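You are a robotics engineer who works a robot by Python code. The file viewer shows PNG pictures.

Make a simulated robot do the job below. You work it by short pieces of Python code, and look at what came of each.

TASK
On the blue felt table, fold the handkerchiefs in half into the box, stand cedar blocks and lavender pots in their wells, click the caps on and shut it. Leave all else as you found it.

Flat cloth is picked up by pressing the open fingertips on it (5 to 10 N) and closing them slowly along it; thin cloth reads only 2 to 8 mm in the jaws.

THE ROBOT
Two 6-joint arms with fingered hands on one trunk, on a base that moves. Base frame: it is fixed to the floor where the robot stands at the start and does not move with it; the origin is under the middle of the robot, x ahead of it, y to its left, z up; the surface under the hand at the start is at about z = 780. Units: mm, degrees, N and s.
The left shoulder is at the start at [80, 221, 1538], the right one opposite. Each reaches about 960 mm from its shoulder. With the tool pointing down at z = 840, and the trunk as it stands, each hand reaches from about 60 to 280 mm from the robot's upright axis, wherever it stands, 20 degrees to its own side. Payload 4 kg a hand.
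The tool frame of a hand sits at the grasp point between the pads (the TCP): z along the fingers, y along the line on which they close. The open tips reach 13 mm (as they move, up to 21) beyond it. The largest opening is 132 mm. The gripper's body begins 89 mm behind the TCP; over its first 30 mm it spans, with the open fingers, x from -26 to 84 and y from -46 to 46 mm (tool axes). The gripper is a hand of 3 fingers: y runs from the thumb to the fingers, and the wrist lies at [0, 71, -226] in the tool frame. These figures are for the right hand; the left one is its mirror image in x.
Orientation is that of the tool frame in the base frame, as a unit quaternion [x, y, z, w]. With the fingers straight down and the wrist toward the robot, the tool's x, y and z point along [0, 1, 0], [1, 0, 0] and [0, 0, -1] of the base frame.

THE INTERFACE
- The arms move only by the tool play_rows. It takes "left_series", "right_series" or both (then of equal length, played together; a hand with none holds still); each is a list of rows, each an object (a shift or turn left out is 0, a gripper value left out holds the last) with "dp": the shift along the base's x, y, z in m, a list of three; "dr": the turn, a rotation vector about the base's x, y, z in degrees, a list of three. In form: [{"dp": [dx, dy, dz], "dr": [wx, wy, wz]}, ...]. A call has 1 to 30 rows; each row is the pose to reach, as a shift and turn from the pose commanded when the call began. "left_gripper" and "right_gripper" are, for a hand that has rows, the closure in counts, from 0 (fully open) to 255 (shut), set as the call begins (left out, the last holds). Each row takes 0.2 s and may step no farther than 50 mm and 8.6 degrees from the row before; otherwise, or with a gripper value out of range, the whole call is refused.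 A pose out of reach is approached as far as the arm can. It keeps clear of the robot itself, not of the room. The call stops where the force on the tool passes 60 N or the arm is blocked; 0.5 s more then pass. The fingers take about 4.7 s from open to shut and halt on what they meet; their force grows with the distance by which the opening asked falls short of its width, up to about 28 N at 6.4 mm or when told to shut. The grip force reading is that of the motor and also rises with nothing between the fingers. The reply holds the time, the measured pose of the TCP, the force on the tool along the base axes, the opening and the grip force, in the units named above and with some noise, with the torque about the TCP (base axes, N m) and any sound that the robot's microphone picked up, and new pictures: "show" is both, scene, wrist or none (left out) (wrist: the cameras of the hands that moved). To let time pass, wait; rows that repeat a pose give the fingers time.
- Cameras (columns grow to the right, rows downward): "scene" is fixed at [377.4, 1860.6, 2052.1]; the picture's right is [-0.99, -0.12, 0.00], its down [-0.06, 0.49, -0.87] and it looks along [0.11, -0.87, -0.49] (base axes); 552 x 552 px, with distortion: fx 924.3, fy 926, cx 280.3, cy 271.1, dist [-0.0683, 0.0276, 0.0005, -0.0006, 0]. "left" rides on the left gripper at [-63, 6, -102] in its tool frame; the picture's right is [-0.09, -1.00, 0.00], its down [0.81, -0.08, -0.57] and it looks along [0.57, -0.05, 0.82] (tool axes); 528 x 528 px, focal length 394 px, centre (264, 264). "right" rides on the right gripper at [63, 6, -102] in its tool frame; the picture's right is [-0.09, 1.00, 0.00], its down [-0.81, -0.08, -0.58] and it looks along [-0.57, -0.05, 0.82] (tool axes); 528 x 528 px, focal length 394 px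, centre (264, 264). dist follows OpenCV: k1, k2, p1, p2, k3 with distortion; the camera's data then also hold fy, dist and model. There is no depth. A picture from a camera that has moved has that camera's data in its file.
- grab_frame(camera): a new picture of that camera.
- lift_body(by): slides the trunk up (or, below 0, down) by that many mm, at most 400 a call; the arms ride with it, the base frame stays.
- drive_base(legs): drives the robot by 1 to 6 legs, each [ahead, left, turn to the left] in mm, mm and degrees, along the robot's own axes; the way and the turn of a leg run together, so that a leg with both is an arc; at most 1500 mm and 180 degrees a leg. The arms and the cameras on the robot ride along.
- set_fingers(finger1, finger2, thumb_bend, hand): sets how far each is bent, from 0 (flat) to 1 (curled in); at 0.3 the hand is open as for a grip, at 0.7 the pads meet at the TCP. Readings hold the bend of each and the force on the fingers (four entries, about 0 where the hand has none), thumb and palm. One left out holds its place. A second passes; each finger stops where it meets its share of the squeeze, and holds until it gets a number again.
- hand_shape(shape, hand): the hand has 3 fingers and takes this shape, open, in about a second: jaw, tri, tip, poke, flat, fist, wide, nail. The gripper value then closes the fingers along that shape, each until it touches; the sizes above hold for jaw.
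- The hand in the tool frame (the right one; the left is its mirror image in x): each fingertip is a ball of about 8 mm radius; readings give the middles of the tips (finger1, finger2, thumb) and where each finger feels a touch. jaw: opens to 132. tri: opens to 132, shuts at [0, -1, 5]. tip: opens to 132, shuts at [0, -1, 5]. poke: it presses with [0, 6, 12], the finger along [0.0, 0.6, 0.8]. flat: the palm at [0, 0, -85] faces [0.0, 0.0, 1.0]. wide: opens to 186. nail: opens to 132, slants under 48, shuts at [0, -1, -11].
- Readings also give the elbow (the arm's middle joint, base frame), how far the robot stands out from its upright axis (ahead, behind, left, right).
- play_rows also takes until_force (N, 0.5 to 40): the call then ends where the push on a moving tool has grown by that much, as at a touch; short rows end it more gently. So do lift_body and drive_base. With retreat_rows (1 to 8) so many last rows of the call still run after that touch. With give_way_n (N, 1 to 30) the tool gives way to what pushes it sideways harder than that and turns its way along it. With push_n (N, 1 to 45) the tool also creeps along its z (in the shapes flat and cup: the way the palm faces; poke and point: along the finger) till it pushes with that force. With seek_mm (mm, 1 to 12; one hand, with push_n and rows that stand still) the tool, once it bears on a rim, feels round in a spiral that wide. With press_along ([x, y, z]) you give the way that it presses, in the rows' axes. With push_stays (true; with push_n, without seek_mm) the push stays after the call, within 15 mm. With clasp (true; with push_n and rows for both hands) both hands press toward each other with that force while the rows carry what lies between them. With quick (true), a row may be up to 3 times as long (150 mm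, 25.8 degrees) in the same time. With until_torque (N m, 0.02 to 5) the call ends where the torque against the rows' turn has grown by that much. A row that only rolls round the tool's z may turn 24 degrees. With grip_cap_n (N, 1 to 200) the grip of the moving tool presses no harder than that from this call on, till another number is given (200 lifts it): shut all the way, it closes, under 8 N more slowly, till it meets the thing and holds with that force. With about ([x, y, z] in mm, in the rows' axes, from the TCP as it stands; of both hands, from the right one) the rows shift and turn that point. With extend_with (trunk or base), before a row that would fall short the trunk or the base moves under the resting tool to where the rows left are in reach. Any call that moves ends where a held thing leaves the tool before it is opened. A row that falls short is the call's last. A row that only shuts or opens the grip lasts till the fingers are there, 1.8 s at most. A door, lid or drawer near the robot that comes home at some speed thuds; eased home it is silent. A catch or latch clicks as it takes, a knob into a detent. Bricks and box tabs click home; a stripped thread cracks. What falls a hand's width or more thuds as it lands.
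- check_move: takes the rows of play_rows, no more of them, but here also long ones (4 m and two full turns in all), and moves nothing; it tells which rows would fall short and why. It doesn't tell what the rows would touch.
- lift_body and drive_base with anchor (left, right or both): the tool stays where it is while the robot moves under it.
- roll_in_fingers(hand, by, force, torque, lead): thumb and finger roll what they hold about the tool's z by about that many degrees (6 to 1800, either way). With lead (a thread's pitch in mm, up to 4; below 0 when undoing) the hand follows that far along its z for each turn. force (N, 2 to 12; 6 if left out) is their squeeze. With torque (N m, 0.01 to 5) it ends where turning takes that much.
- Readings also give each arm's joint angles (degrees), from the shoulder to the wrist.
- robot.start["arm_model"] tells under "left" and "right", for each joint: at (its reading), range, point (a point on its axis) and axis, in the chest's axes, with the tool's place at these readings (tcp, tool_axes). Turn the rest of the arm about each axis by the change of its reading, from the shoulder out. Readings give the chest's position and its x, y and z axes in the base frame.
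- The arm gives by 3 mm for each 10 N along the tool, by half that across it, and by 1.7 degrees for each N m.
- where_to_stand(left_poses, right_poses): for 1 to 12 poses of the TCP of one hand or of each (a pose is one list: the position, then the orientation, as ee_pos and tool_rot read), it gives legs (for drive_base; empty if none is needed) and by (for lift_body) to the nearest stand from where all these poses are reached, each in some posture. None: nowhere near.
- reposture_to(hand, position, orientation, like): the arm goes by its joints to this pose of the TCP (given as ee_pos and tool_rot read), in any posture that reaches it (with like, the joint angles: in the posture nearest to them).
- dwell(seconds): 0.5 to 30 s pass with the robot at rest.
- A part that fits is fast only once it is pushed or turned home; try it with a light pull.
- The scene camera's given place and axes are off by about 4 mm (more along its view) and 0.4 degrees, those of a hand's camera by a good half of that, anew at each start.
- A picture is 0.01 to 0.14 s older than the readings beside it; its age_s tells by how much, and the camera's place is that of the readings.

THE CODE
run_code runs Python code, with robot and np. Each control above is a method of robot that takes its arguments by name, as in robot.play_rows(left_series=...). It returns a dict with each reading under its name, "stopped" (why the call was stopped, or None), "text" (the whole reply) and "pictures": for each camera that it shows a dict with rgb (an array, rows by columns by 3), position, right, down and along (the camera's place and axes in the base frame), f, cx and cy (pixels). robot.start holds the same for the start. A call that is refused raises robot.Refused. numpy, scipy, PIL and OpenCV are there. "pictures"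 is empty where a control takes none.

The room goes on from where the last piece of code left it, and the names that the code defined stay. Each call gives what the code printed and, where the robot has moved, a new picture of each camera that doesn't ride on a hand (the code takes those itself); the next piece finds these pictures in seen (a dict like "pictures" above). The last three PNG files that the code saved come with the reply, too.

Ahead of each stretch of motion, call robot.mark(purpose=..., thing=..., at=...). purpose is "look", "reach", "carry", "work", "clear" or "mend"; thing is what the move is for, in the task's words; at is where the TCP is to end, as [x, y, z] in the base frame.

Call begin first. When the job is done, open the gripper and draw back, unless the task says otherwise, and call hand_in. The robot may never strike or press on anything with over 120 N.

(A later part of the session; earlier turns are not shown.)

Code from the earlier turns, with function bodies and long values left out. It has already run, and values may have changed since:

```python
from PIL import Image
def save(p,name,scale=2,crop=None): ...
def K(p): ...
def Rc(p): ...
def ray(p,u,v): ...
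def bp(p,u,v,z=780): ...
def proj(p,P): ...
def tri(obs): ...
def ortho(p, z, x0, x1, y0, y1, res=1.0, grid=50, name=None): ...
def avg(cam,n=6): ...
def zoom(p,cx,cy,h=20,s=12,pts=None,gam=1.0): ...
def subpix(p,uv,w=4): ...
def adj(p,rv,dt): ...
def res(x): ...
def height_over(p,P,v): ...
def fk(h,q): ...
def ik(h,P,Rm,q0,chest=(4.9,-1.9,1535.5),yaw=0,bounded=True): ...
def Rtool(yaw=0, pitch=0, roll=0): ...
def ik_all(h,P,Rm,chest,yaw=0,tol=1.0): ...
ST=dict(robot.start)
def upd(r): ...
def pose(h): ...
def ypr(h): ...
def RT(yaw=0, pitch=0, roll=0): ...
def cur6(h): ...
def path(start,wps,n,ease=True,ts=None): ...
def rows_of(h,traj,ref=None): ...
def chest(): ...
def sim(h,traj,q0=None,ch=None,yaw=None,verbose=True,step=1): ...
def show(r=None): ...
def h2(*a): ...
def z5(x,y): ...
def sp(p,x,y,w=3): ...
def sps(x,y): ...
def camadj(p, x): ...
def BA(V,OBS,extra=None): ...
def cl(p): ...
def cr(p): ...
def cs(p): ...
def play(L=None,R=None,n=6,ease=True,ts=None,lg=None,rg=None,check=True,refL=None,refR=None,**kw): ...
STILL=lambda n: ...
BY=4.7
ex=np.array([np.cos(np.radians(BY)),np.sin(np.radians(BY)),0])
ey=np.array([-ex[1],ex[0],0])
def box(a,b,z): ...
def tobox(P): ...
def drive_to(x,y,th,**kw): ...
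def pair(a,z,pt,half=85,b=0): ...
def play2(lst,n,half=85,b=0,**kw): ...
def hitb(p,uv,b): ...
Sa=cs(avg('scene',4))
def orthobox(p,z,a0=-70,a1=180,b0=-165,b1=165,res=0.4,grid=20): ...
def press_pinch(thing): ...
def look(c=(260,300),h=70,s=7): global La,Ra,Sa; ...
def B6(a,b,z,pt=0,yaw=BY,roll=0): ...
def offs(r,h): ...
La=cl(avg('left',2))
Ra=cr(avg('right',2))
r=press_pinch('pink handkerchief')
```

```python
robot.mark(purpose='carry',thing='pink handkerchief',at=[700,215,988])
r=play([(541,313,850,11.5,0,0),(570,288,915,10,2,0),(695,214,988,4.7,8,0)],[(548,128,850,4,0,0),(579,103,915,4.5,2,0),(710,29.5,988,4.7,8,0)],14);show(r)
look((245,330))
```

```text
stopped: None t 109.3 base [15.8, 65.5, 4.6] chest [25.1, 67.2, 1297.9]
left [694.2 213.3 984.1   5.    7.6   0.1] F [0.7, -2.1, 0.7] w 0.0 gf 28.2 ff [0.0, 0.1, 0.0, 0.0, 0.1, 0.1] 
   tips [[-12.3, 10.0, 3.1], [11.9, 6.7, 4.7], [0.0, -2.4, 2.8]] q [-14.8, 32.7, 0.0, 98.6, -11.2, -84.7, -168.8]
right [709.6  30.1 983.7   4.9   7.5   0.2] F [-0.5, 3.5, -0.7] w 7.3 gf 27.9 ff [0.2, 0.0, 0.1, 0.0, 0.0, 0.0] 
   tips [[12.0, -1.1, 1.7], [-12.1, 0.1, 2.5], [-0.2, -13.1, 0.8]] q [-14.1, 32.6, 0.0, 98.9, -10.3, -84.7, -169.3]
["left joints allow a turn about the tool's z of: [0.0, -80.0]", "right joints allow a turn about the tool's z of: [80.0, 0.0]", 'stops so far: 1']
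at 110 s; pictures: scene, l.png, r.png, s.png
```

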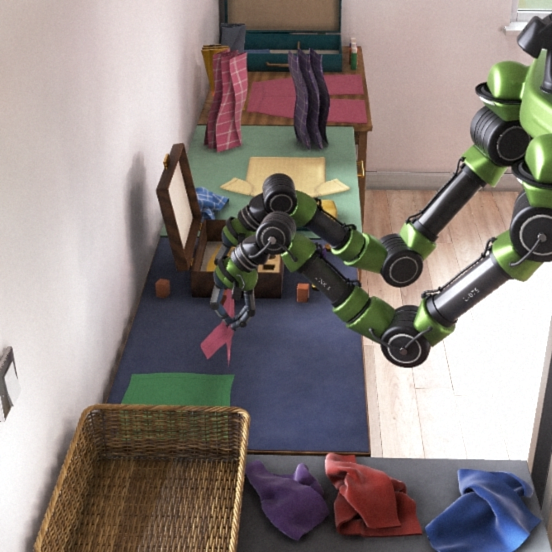

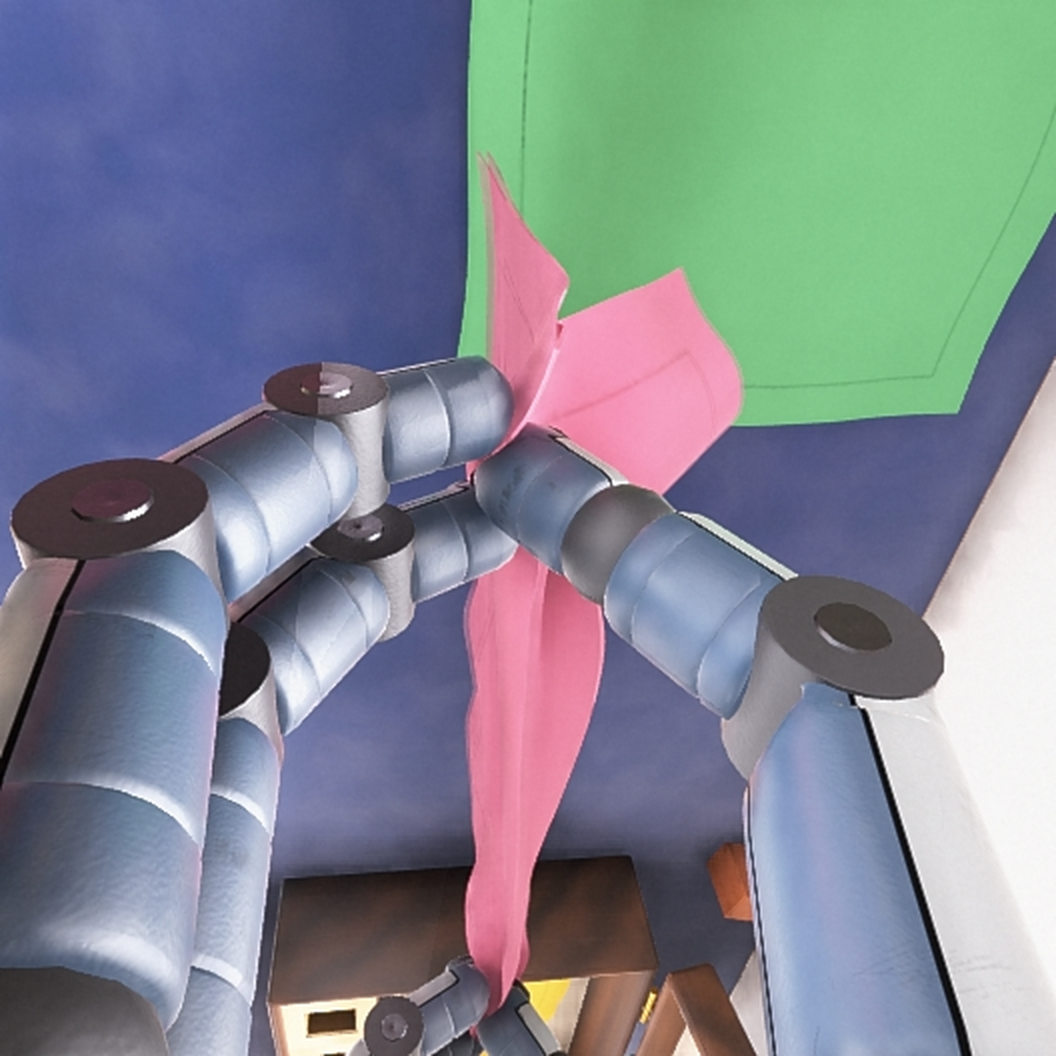

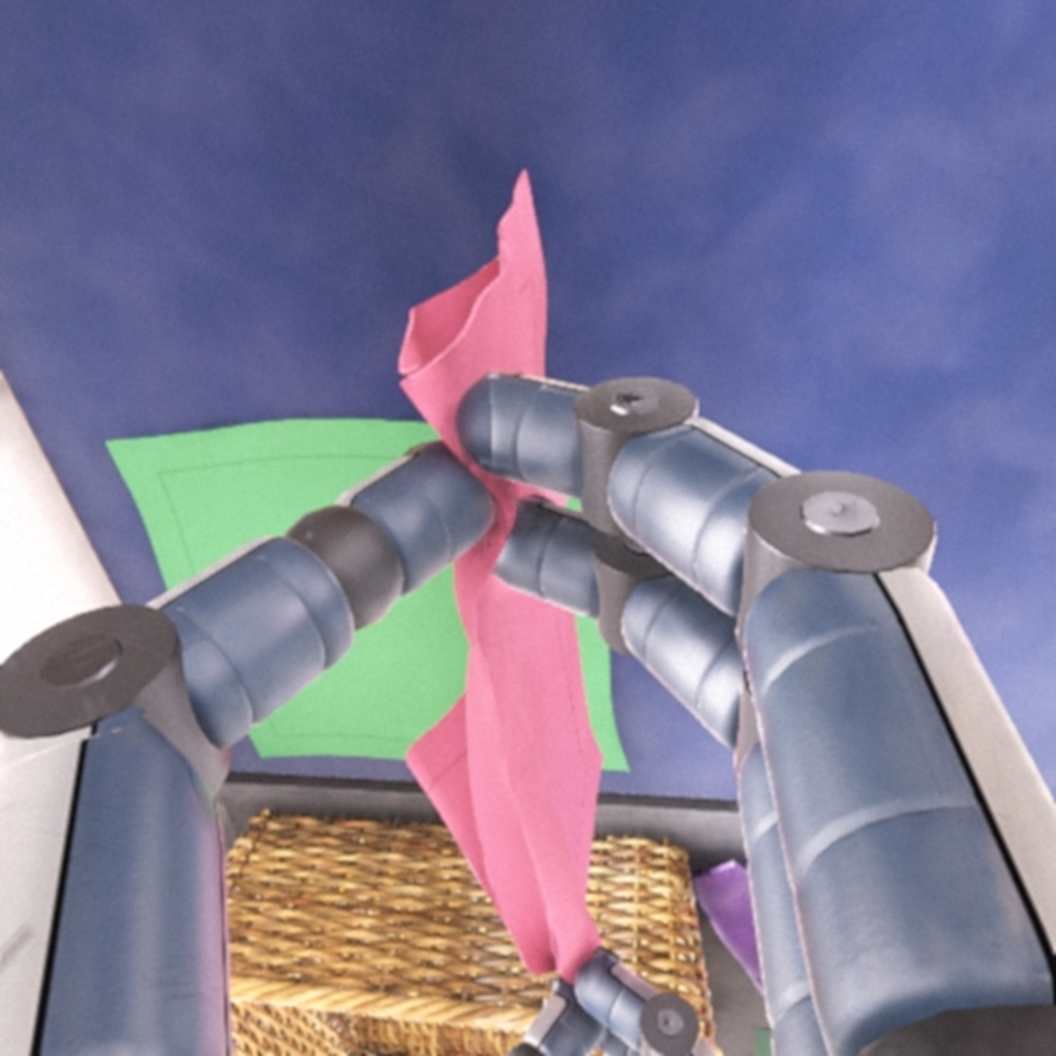

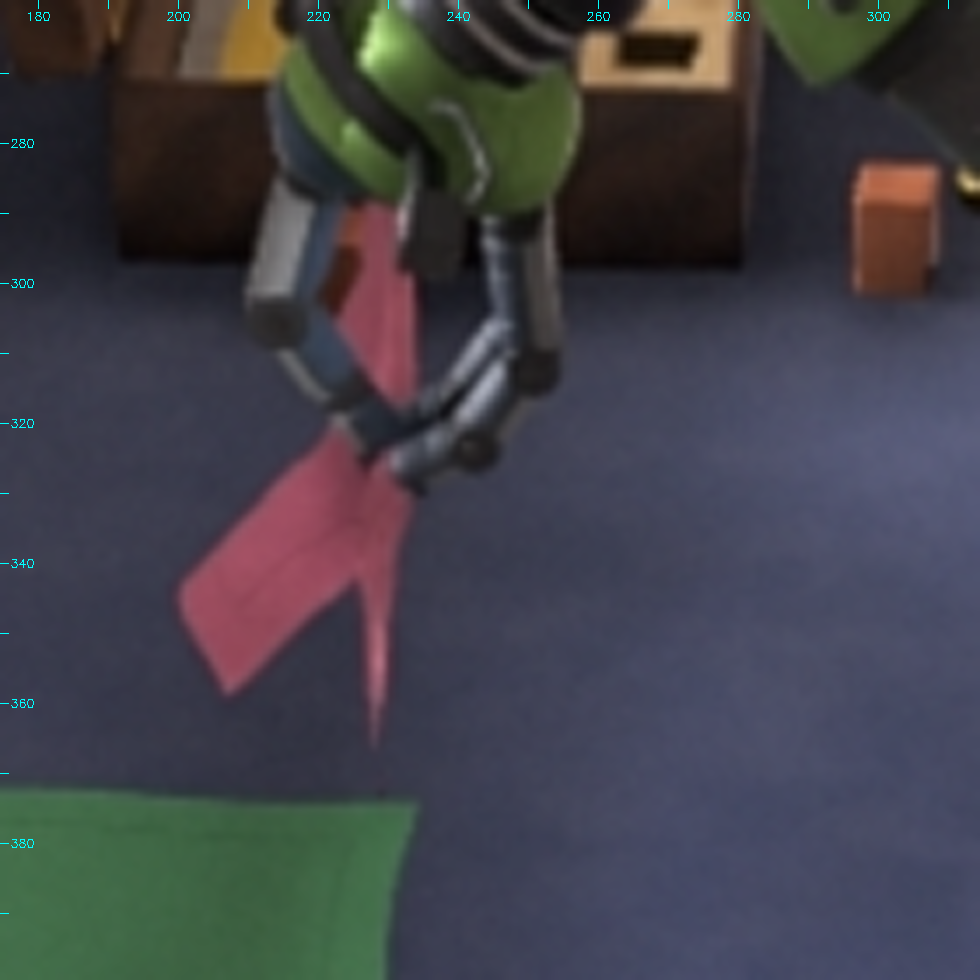

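```python
Rbask=Ra;Sbask=Sa
for n,a,b in [('near corner',(483,153),(228,366.5)),('far corner',(682,268),(207,359)),('flute',(743,400),(200,345))]:
    X,e=tri([(La,*h2(*a)),(Sa,*b)]);d=X-pose('left')[0];print(n,np.array([d@ex,d@ey,d[2]]),e)
X,e=tri([(La,*h2(743,400)),(Ra,*h2(407,757))]);d=X-pose('left')[0];print(np.array([d@ex,d@ey,d[2]]),e)
for z in (895,905,915): print('rim',z,bp(Ra,*h2(240,985),z),bp(Ra,*h2(480,1003),z))
print('basket foot',bp(Ra,*h2(270,815),790),bp(Ra,*h2(680,845),790))
La=cl(avg('left',1));Ra=cr(avg('right',1));save(La,'l.png');save(Ra,'r.png')
```

```text
near corner [  3.5  31.4 -99.3] [array([3.1, 0.2]), array([0.6, 0. ])]
far corner [ 53.7   9.1 -95.8] [array([-1.6, -0.5]), array([-0.4, -0.2])]
flute [ 71.3 -18.7 -78.1] [array([-1.3, -0.6]), array([-0.3, -0.2])]
[ 71.2 -18.8 -77.6] [array([-1.2, -0.2]), array([-0.8,  0.3])]
rim 895 [893.1 440.7 895. ] [751.5 420.8 895. ]
rim 905 [882.5 415.4 905. ] [748.5 396.4 905. ]
rim 915 [872. 390. 915.] [745.5 372.1 915. ]
basket foot [917.2 434.8 790. ] [642.9 415.6 790. ]
at 110 s; pictures: l.png, r.png
```

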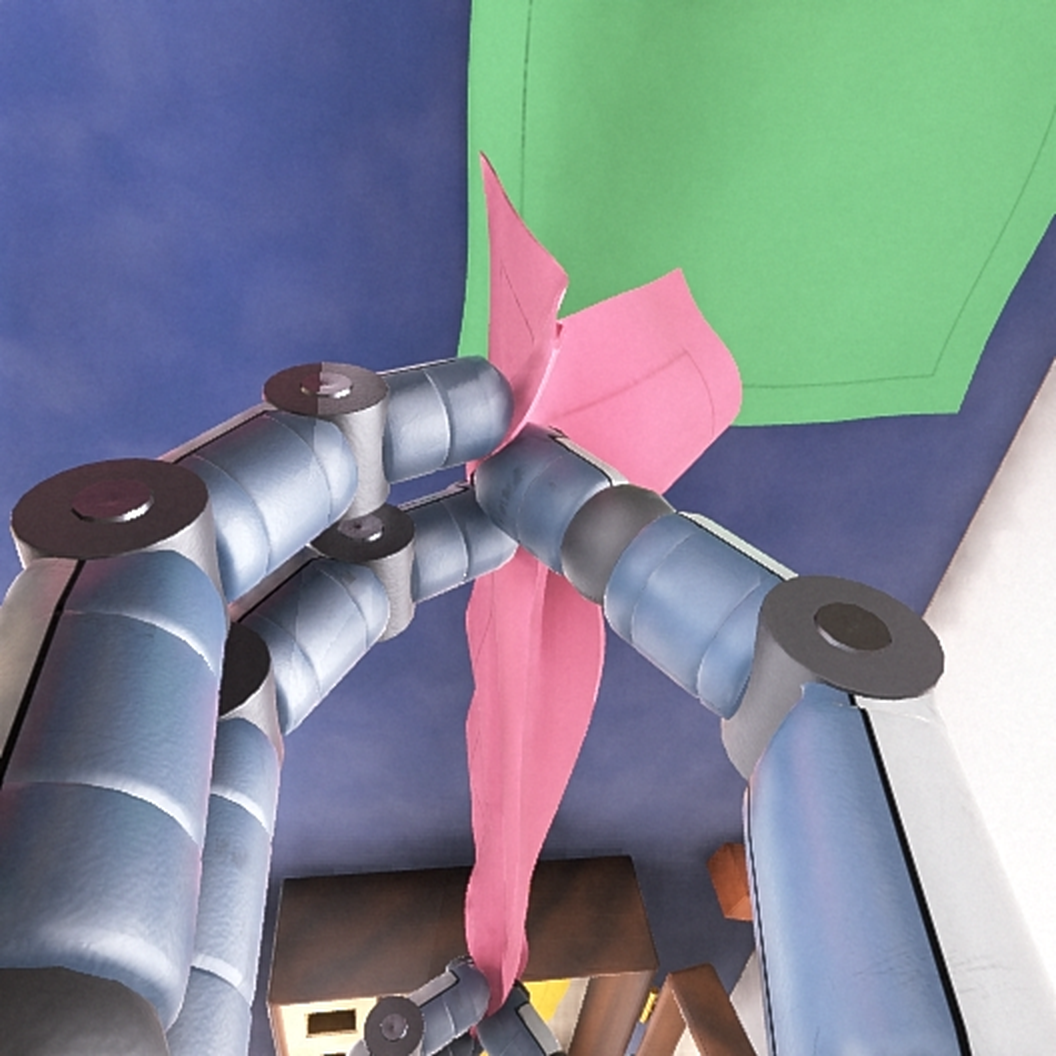

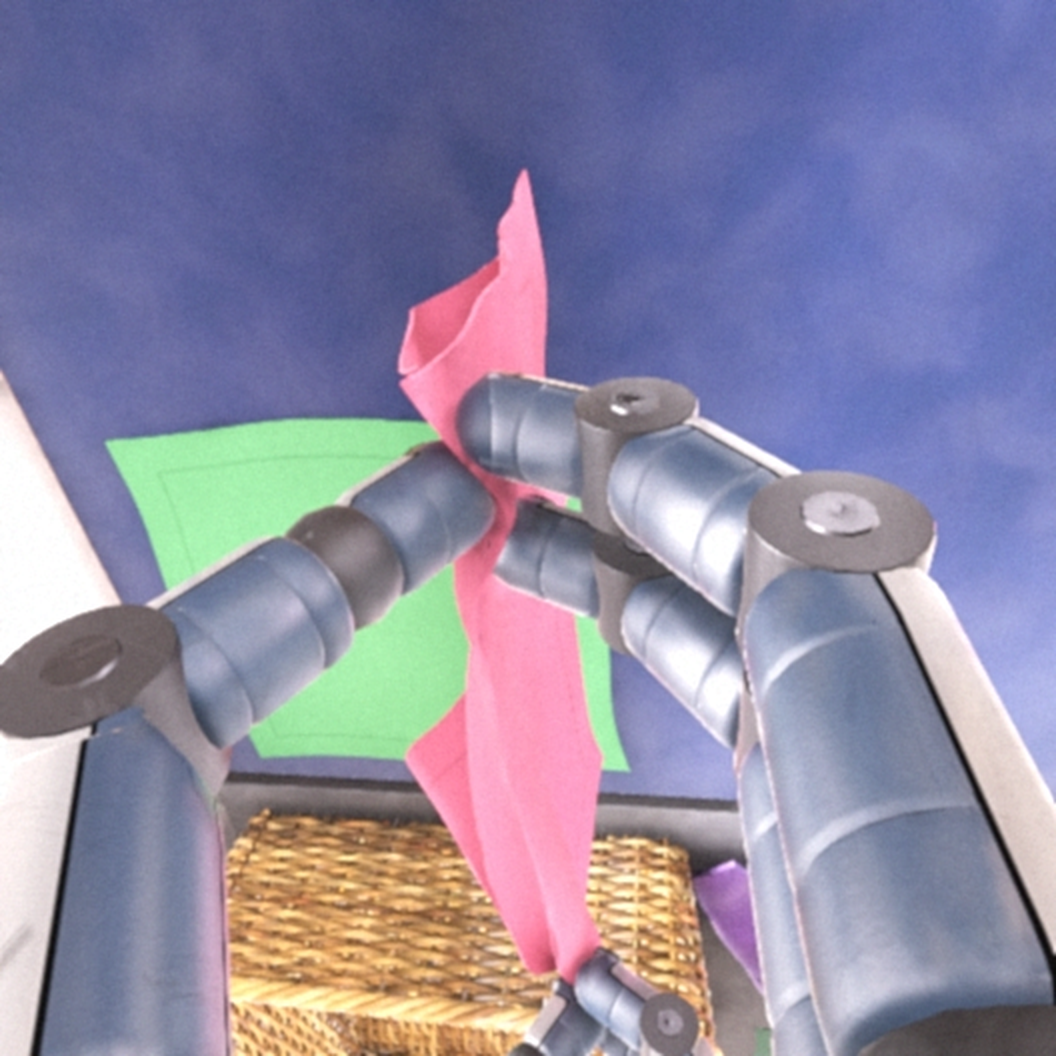

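```python
robot.mark(purpose='mend',thing='pink handkerchief',at=[695,209,984])
l=cur6('left');l2=l.copy();l2[:3]-=ey*5;l2[5]+=10
r=play([l2],None,5);show(r)
look((245,330))
```

```text
stopped: None t 111.7 base [15.8, 65.5, 4.6] chest [25.1, 67.1, 1298.0]
left [695.5 208.9 984.4   4.7   7.6  10.1] F [1.2, -1.0, 0.4] w 0.0 gf 28.7 ff [0.0, 0.0, 0.0, 0.0, 0.1, 0.0] 
   tips [[-12.3, 10.0, 3.1], [11.9, 6.7, 4.7], [-0.1, -1.4, 2.7]] q [-19.3, 34.2, 0.0, 95.2, -21.7, -85.1, -170.9]
right [710.   29.7 983.7   4.8   7.6   0.1] F [-0.7, 3.1, -0.3] w 7.0 gf 28.0 ff [0.0, 0.0, 0.1, 0.0, 0.0, 0.1] 
   tips [[12.0, -1.1, 1.7], [-12.1, 0.1, 2.5], [-0.2, -13.1, 0.8]] q [-14.1, 32.5, 0.0, 98.9, -10.4, -84.6, -169.3]
["left joints allow a turn about the tool's z of: [0.0, -60.0]", 'stops so far: 1']
at 112 s; pictures: scene, l.png, r.png, s.png
```

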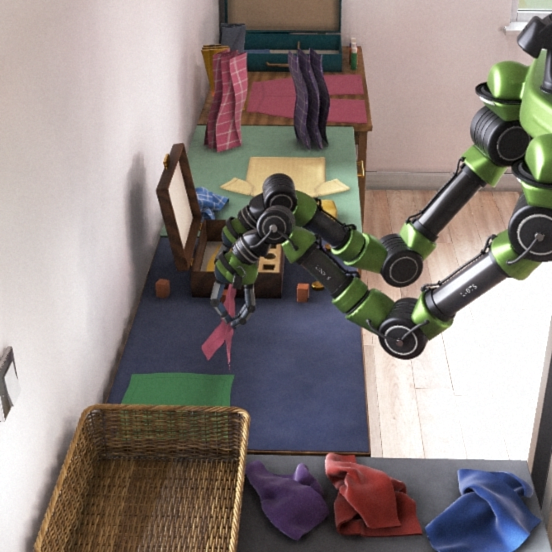

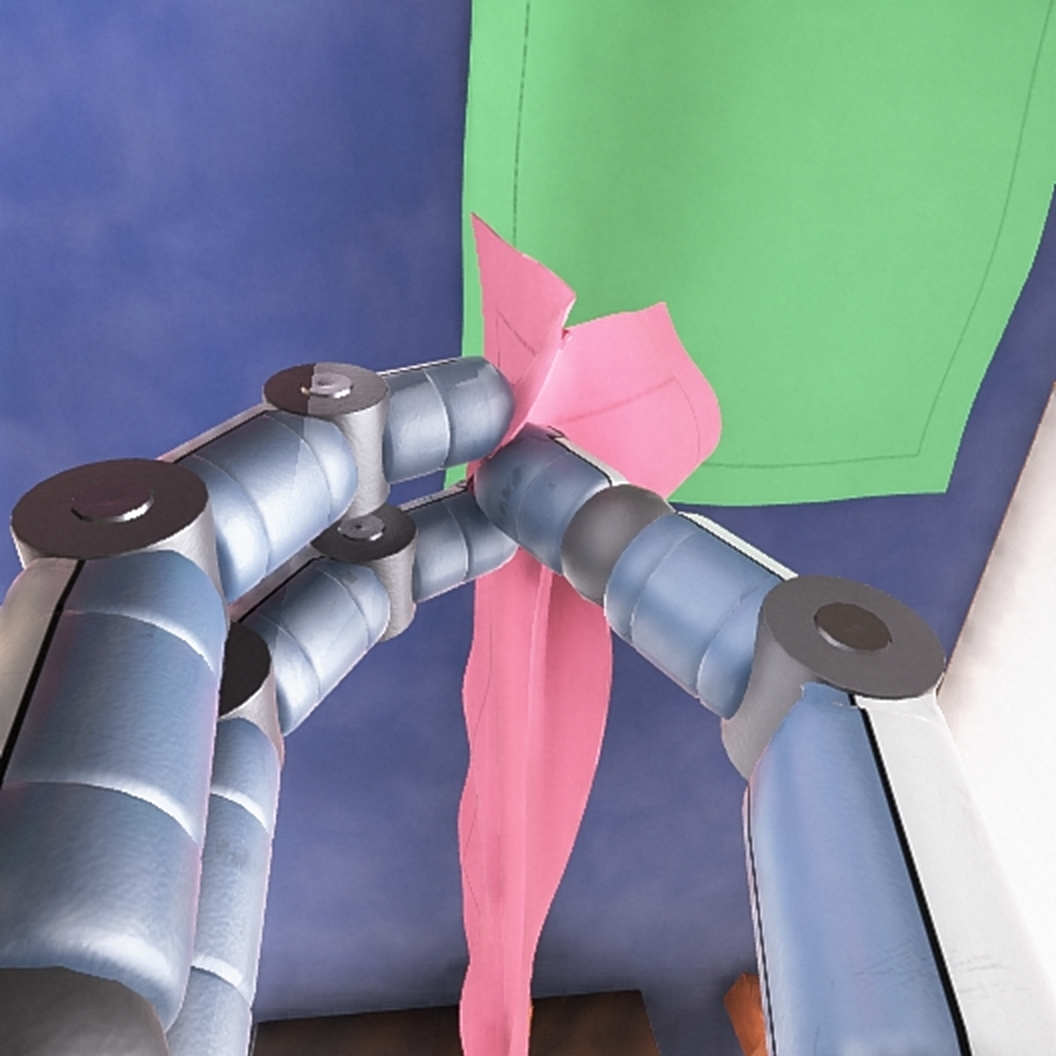

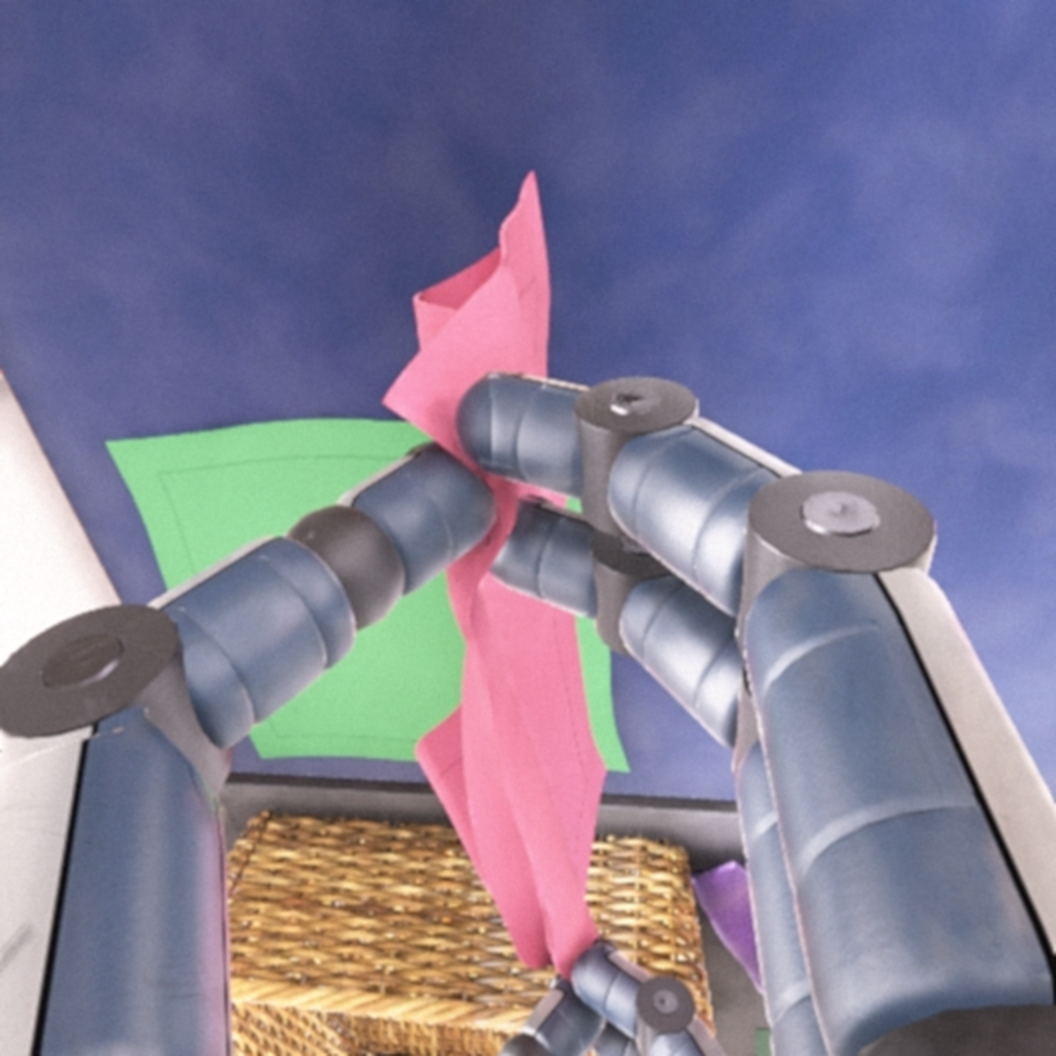

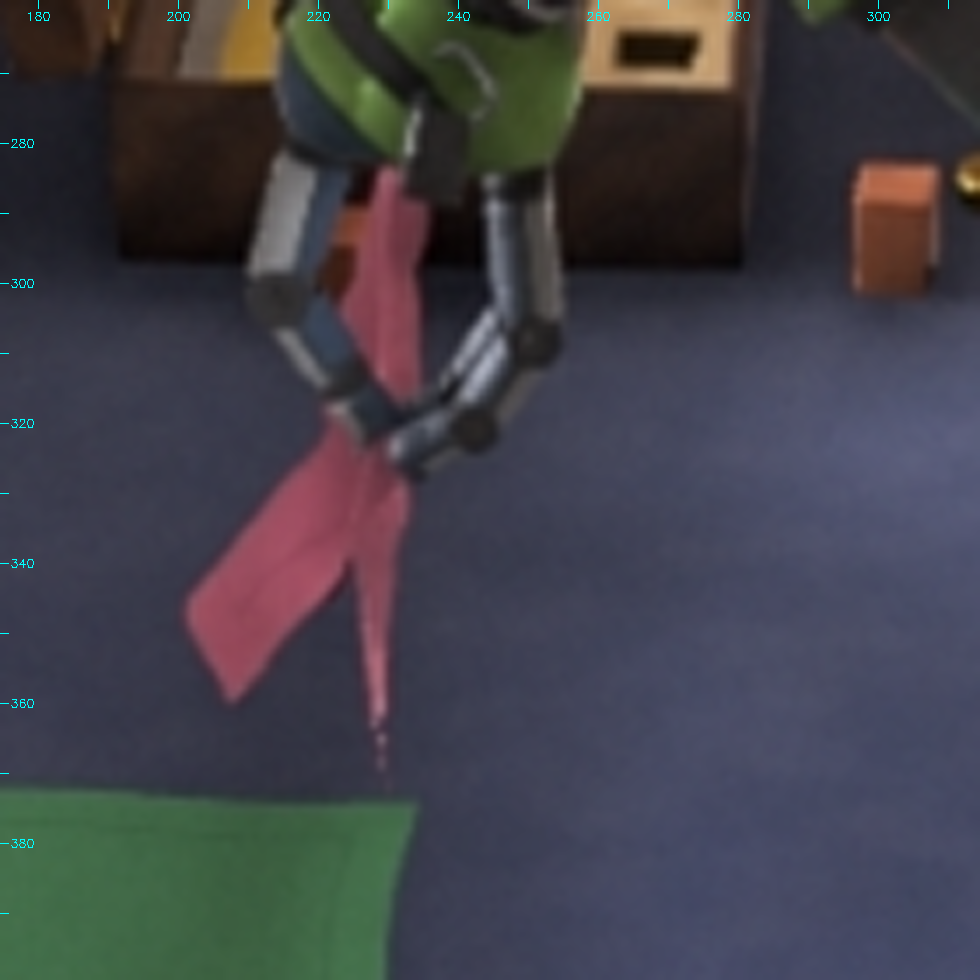

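```python
def FB(f,l,z,pt=0,yaw=BY,roll=0):
    x,y,_=ST['robot x, y, heading'];return tuple(np.array([x,y,0])+ex*f+ey*l+np.array([0,0,z]))+(yaw,pt,roll)
robot.mark(purpose='mend',thing='pink handkerchief',at=[float(v) for v in FB(507,90,798)[:3]])
wp=[(640,920,10),(612,888,10),(594,880,9),(575,867,7),(556,850,5),(537,831,3),(521,813,1),(508,798,-0.5)]
r=play([FB(f,90,z,p) for f,z,p in wp],[FB(f,-92,z,p) for f,z,p in wp],20);show(r)
Lb=cl(avg('left',1));Rb=cr(avg('right',1))
r=upd(robot.play_rows(left_series=STILL(4),left_gripper=205));show(r)
look((290,350))
Image.fromarray(np.hstack([zoom(Sa,290,350,66,4),Lb['rgb'],Rb['rgb']])).save('s.png')
```

```text
stopped: None t 116.3 base [15.8, 65.5, 4.6] chest [23.0, 67.0, 1298.0]
left [514.3 196.8 798.    4.8  -0.1  -0.1] F [1.5, -2.1, 2.2] w 0.0 gf 28.0 ff [0.0, 0.0, 0.0, 0.0, 0.1, 0.0] 
   tips [[-11.8, 9.2, 3.3], [12.4, 6.5, 5.2], [-0.1, -2.2, 3.4]] q [-20.7, 1.2, 0.0, 112.1, -13.5, -75.5, -160.4]
right [529.6  15.2 799.    4.6  -0.   -0.2] F [0.2, 3.3, 1.4] w 7.0 gf 28.2 ff [0.0, 0.1, 0.0, 0.1, 0.0, 0.0] 
   tips [[12.0, -1.1, 1.7], [-12.6, 0.3, 2.6], [-0.2, -13.1, 0.8]] q [-20.0, 0.9, 0.0, 112.6, -13.3, -75.6, -161.1]
["left joints allow a turn about the tool's z of: [10.0, -70.0]", "right joints allow a turn about the tool's z of: [70.0, -10.0]", 'stops so far: 1']
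stopped: None t 117.9 base [15.8, 65.5, 4.6] chest [23.1, 67.1, 1298.0]
left [514.  197.3 797.3   4.8  -0.2  -0.1] F [-0.2, 0.5, 0.7] w 25.4 gf 0.1 ff [0.0, 0.0, 0.0, 0.0, 0.1, 0.1] 
   tips [[-11.6, 20.7, 4.8], [12.0, 21.2, 5.1], [0.9, -21.7, 5.0]] q [-20.6, 1.1, 0.0, 112.1, -13.5, -75.6, -160.4]
right [529.6  14.9 798.5   4.6  -0.1  -0.2] F [-0.1, 0.5, 0.7] w 6.2 gf 28.6 ff [0.0, 0.0, 0.0, 0.0, 0.0, 0.0] 
   tips [[11.9, -1.1, 2.5], [-12.5, -0.9, 2.0], [0.8, -12.4, 0.6]] q [-20.0, 0.9, 0.0, 112.5, -13.4, -75.7, -161.1]
['left_mean force: [0.05, -0.2, 1.06]', 'right_mean force: [0.23, 1.28, 0.74]', "left joints allow a turn about the tool's z of: [10.0, -70.0]", 'stops so far: 1']
at 118 s; pictures: scene, l.png, r.png, s.png
```

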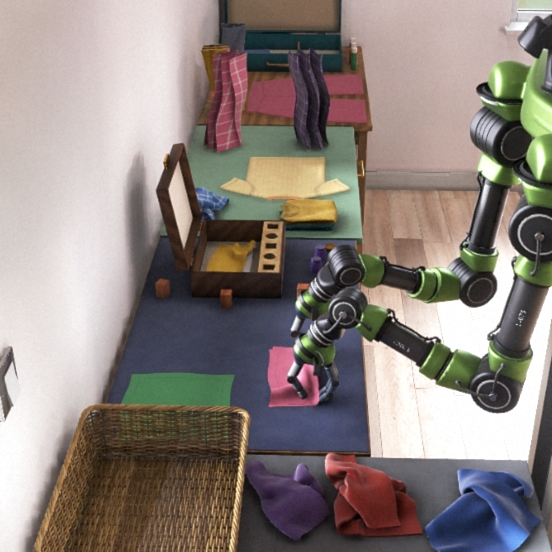

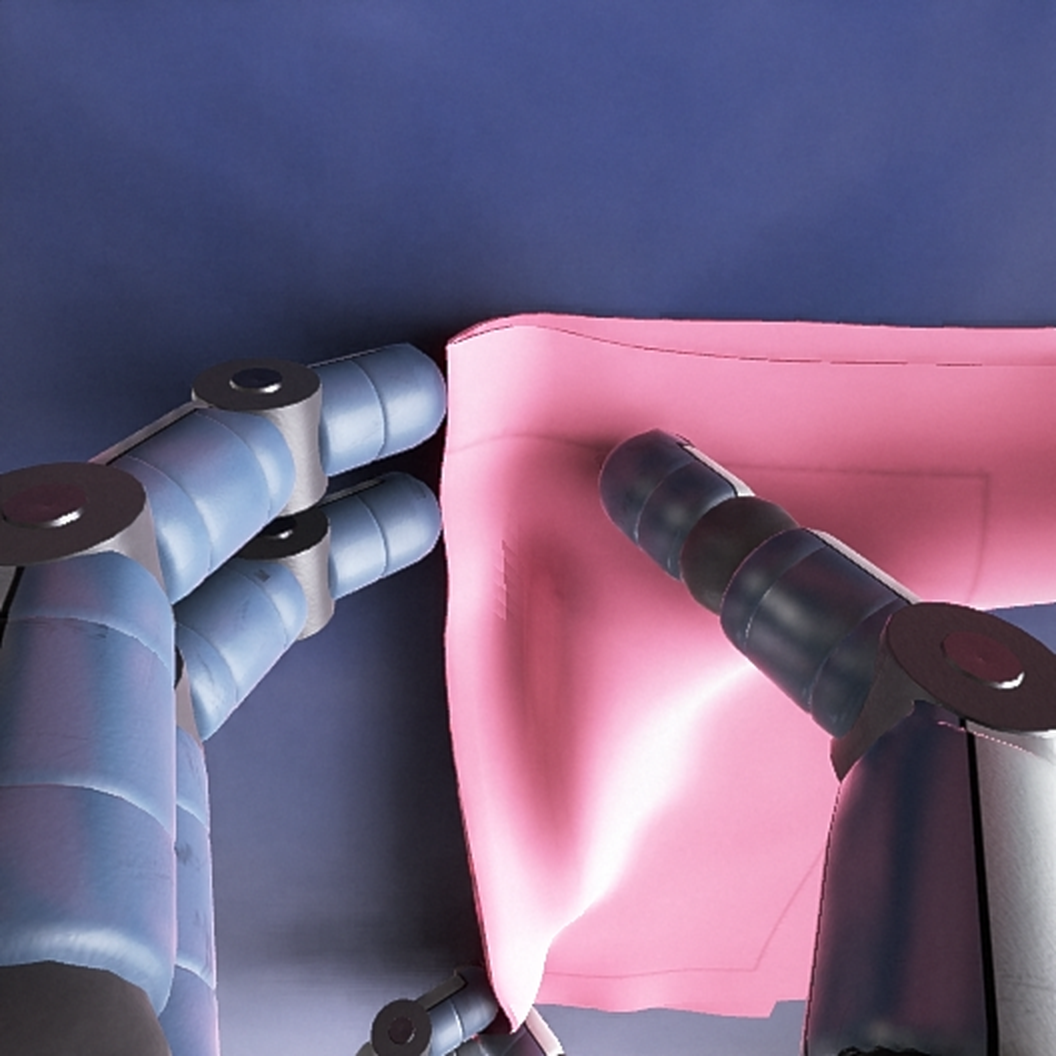

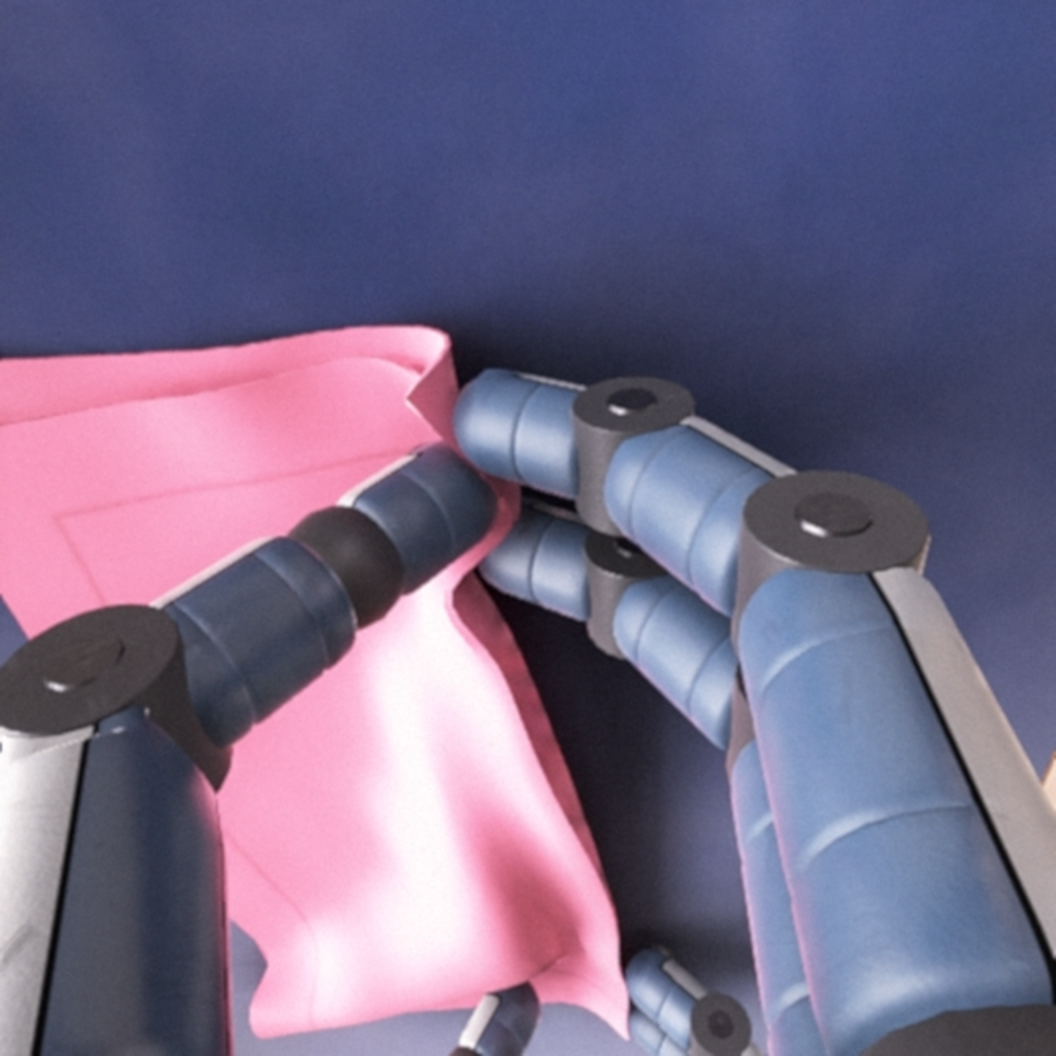

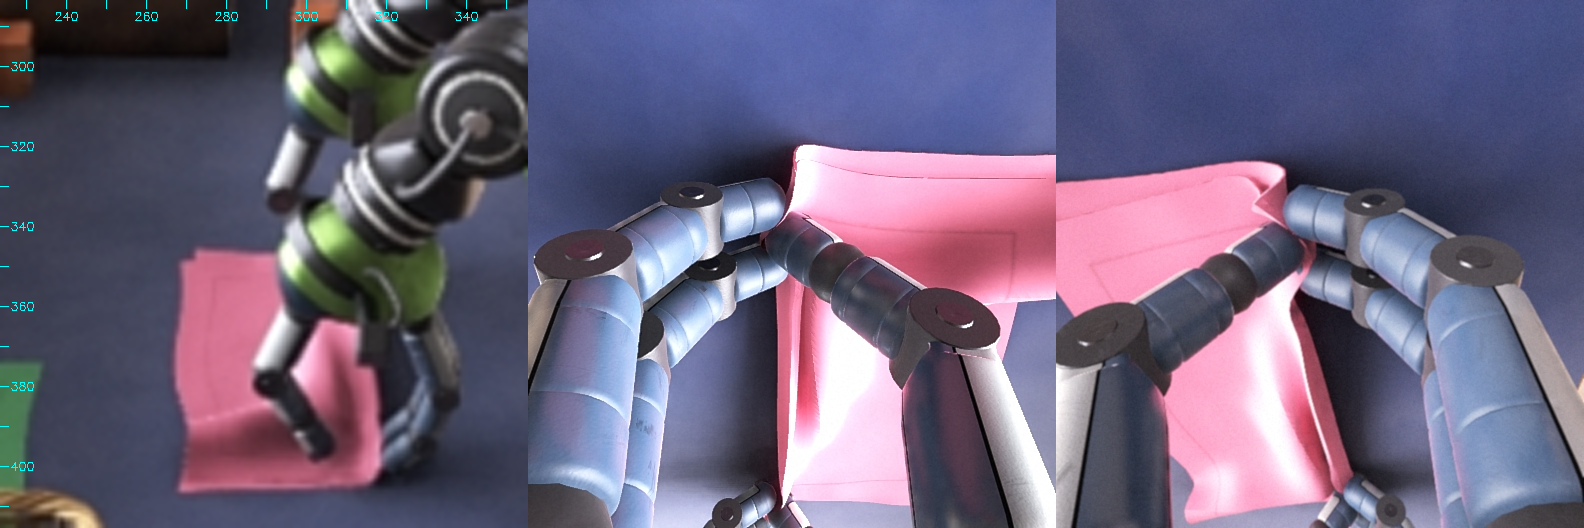

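```python
r=upd(robot.play_rows(left_series=[dict(dp=list(-ex*0.001*k)) for k in (1,2,3,3,3,3)],left_gripper=255));show(r)
Lb=cl(avg('left',1))
robot.mark(purpose='carry',thing='pink handkerchief',at=[float(v) for v in FB(688,88,988)[:3]])
wp=[(525,850,1),(590,920,4),(688,988,8)]
r=play([FB(f,88,z,p) for f,z,p in wp],[FB(f,-92,z,p) for f,z,p in wp],14);show(r)
look((245,330));Image.fromarray(np.hstack([zoom(Sa,240,330,66,4),Lb['rgb']])).save('s.png')
```

```text
stopped: None t 119.8 base [15.8, 65.5, 4.6] chest [23.1, 67.1, 1297.9]
left [511.  196.9 797.2   4.8  -0.2  -0.1] F [-0.2, 0.4, 1.4] w 0.0 gf 28.3 ff [0.1, 0.1, 0.0, 0.1, 0.0, 0.1] 
   tips [[-12.2, 5.5, 5.7], [12.8, 5.4, 6.2], [0.3, -7.8, 5.0]] q [-20.8, 0.7, 0.0, 112.6, -13.5, -75.6, -160.3]
right [529.6  15.  798.4   4.6  -0.1  -0.2] F [-0.1, 0.7, 0.8] w 5.9 gf 27.7 ff [0.1, 0.0, 0.0, 0.0, 0.0, 0.0] 
   tips [[11.9, -1.1, 2.5], [-12.5, -0.9, 2.0], [0.8, -12.4, 0.6]] q [-20.0, 0.9, 0.0, 112.5, -13.4, -75.6, -161.1]
['left_mean force: [-0.29, 0.54, 1.66]', 'right_mean force: [0.04, 0.49, 0.53]', "left joints allow a turn about the tool's z of: [10.0, -70.0]", 'stops so far: 1']
stopped: None t 123.5 base [15.8, 65.5, 4.6] chest [25.0, 67.2, 1297.9]
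left [694.4 209.6 988.    4.9   7.6   0.3] F [-0.1, 0.3, 0.7] w 0.0 gf 27.6 ff [0.0, 0.0, 0.0, 0.0, 0.1, 0.0] 
   tips [[-11.5, 5.2, 6.0], [12.8, 5.4, 6.2], [0.5, -7.2, 3.5]] q [-15.3, 33.2, 0.0, 98.6, -11.5, -85.0, -168.8]
right [709.5  29.9 988.    4.7   7.9   0.2] F [-0.3, 0.3, -0.2] w 5.9 gf 27.9 ff [0.0, 0.1, 0.1, 0.0, 0.1, 0.0] 
   tips [[11.9, -1.1, 2.5], [-12.5, -0.9, 2.0], [0.8, -12.4, 0.6]] q [-14.1, 32.6, 0.0, 99.4, -10.4, -84.9, -169.3]
["left joints allow a turn about the tool's z of: [0.0, -80.0]", "right joints allow a turn about the tool's z of: [80.0, 0.0]", 'stops so far: 1']
at 128 s; pictures: scene, l.png, r.png, s.png
```

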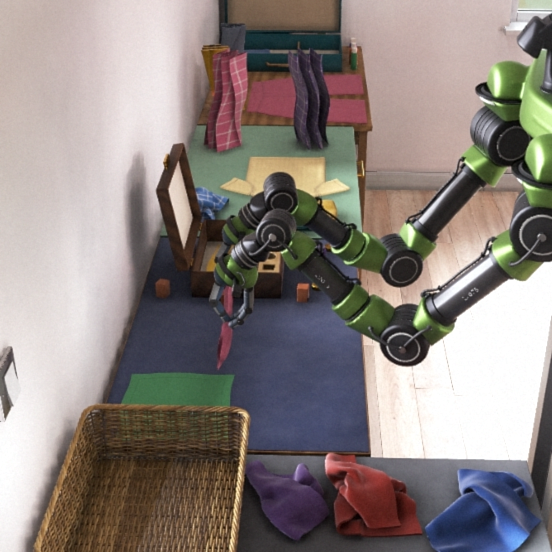

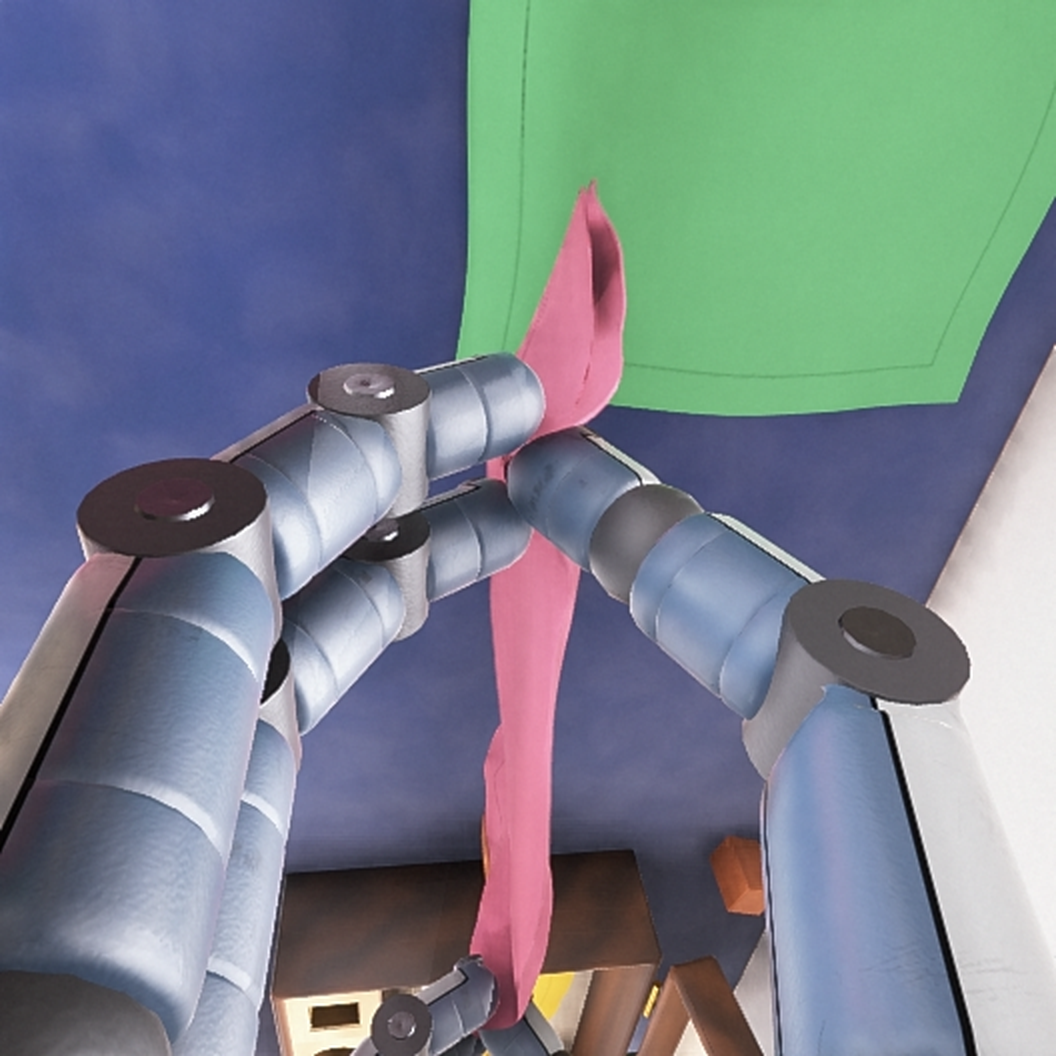

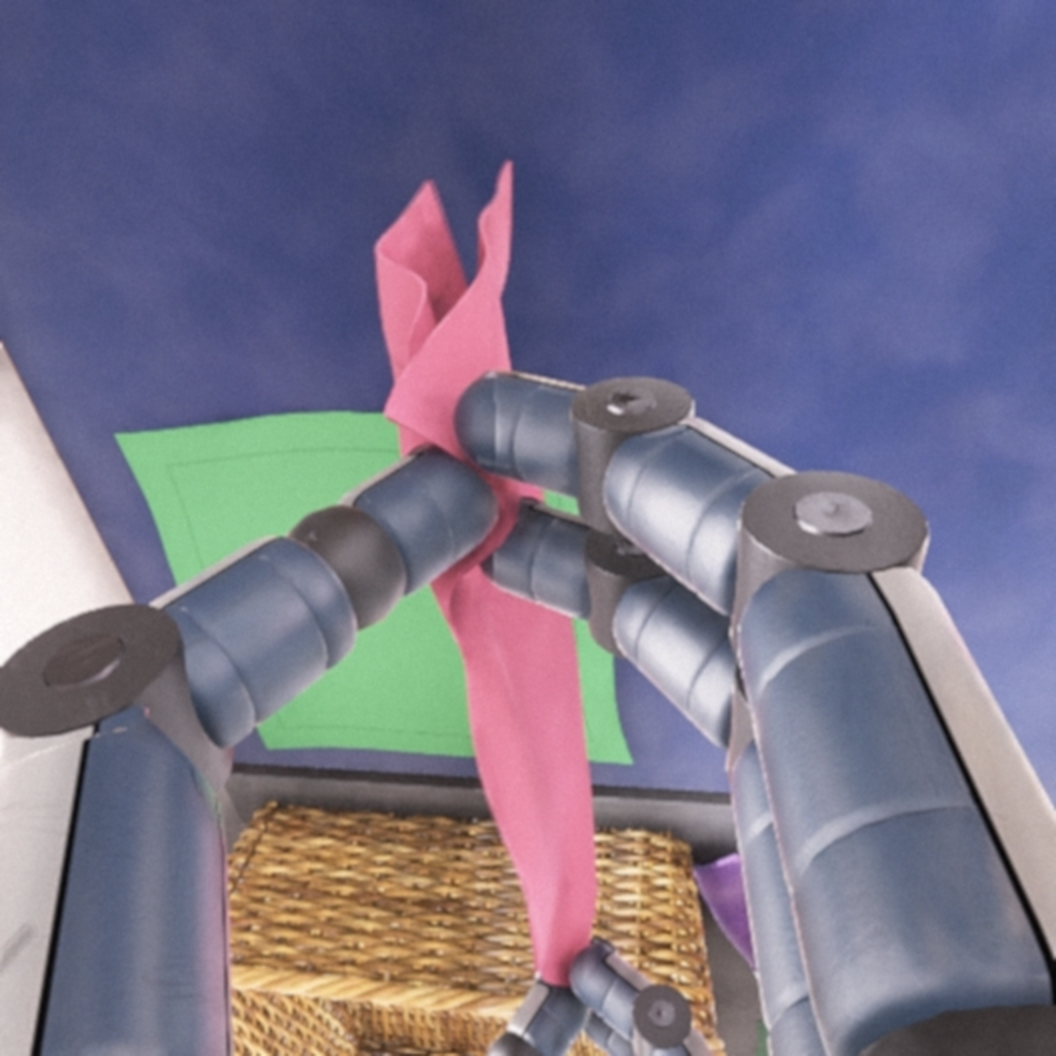

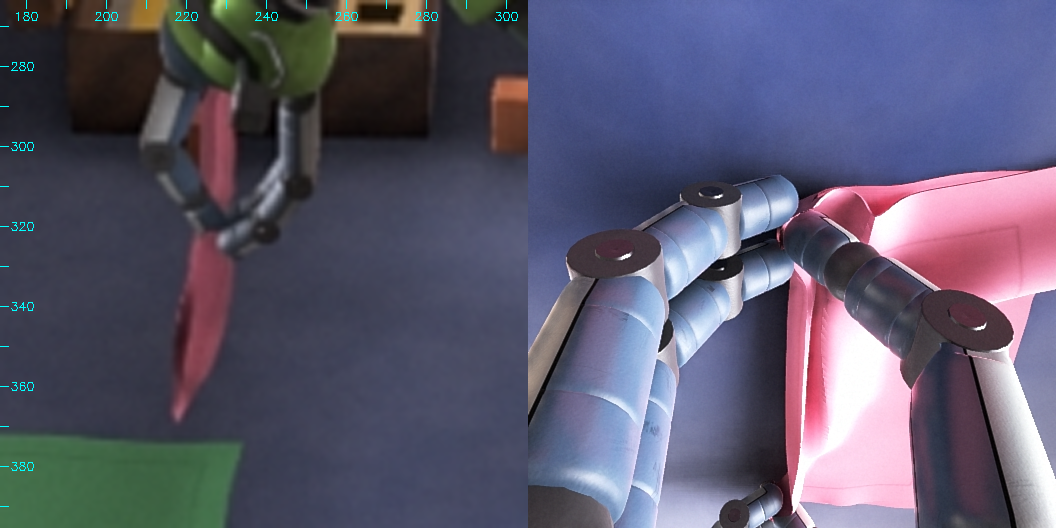

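```python
Rbask2=Ra
X,e=tri([(La,*h2(593,182)),(Sa,217.7,369.3)]);d=X-pose('left')[0];print(np.array([d@ex,d@ey,d[2]]),e)
r=drive_to(80,-432,4.7);show(r)
r=play2([(92,975,12),(120,935,15)],7,half=90,b=0);show(r)
look((230,220))
```

```text
[  31.3   24.1 -118.4] [array([-4.2, -0.8]), array([-1. , -0.3])]
stopped: None t 134.0 base [88.6, -436.1, 5.2] chest [93.1, -432.8, 1297.9]
left [ 761.4 -285.9  987.7    5.2    7.7    0.2] F [0.3, 0.6, 0.0] w 0.0 gf 27.9 ff [0.0, 0.0, 0.0, 0.0, 0.0, 0.0] 
   tips [[-11.5, 5.2, 6.0], [12.8, 5.4, 6.2], [0.0, -5.7, 4.0]] q [-15.3, 33.1, 0.0, 98.6, -11.5, -85.0, -168.8]
right [ 777.9 -465.3  988.1    5.1    8.     0.2] F [0.0, 0.7, -0.4] w 5.9 gf 28.3 ff [0.0, 0.0, 0.0, 0.1, 0.0, 0.0] 
   tips [[12.6, -2.3, 3.0], [-12.5, -0.9, 2.0], [0.8, -12.4, 0.6]] q [-14.2, 32.6, 0.0, 99.5, -10.4, -84.8, -169.3]
['stops so far: 1']
stopped: None t 136.8 base [88.6, -436.3, 5.2] chest [93.4, -434.7, 1298.0]
left [ 829.1 -281.5  934.5    4.7   14.8    0.2] F [-0.1, -0.2, 0.1] w 0.0 gf 28.3 ff [0.1, 0.1, 0.1, 0.0, 0.1, 0.0] 
   tips [[-11.5, 5.2, 6.0], [12.8, 5.4, 6.2], [0.0, -5.7, 4.0]] q [-14.0, 33.6, 0.0, 84.9, -12.4, -64.8, -167.0]
right [ 843.8 -461.   934.9    4.8   14.9   -0.1] F [-0.3, 1.0, -0.1] w 5.7 gf 28.1 ff [0.1, 0.0, 0.0, 0.1, 0.0, 0.0] 
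   tips [[12.6, -2.3, 3.0], [-12.5, -0.9, 2.0], [0.8, -12.4, 0.6]] q [-13.3, 33.0, 0.0, 85.9, -12.4, -65.2, -166.7]
["left joints allow a turn about the tool's z of: [0.0, -110.0]", "right joints allow a turn about the tool's z of: [110.0, 0.0]", 'stops so far: 1']
at 142 s; pictures: scene, l.png, r.png, s.png
```

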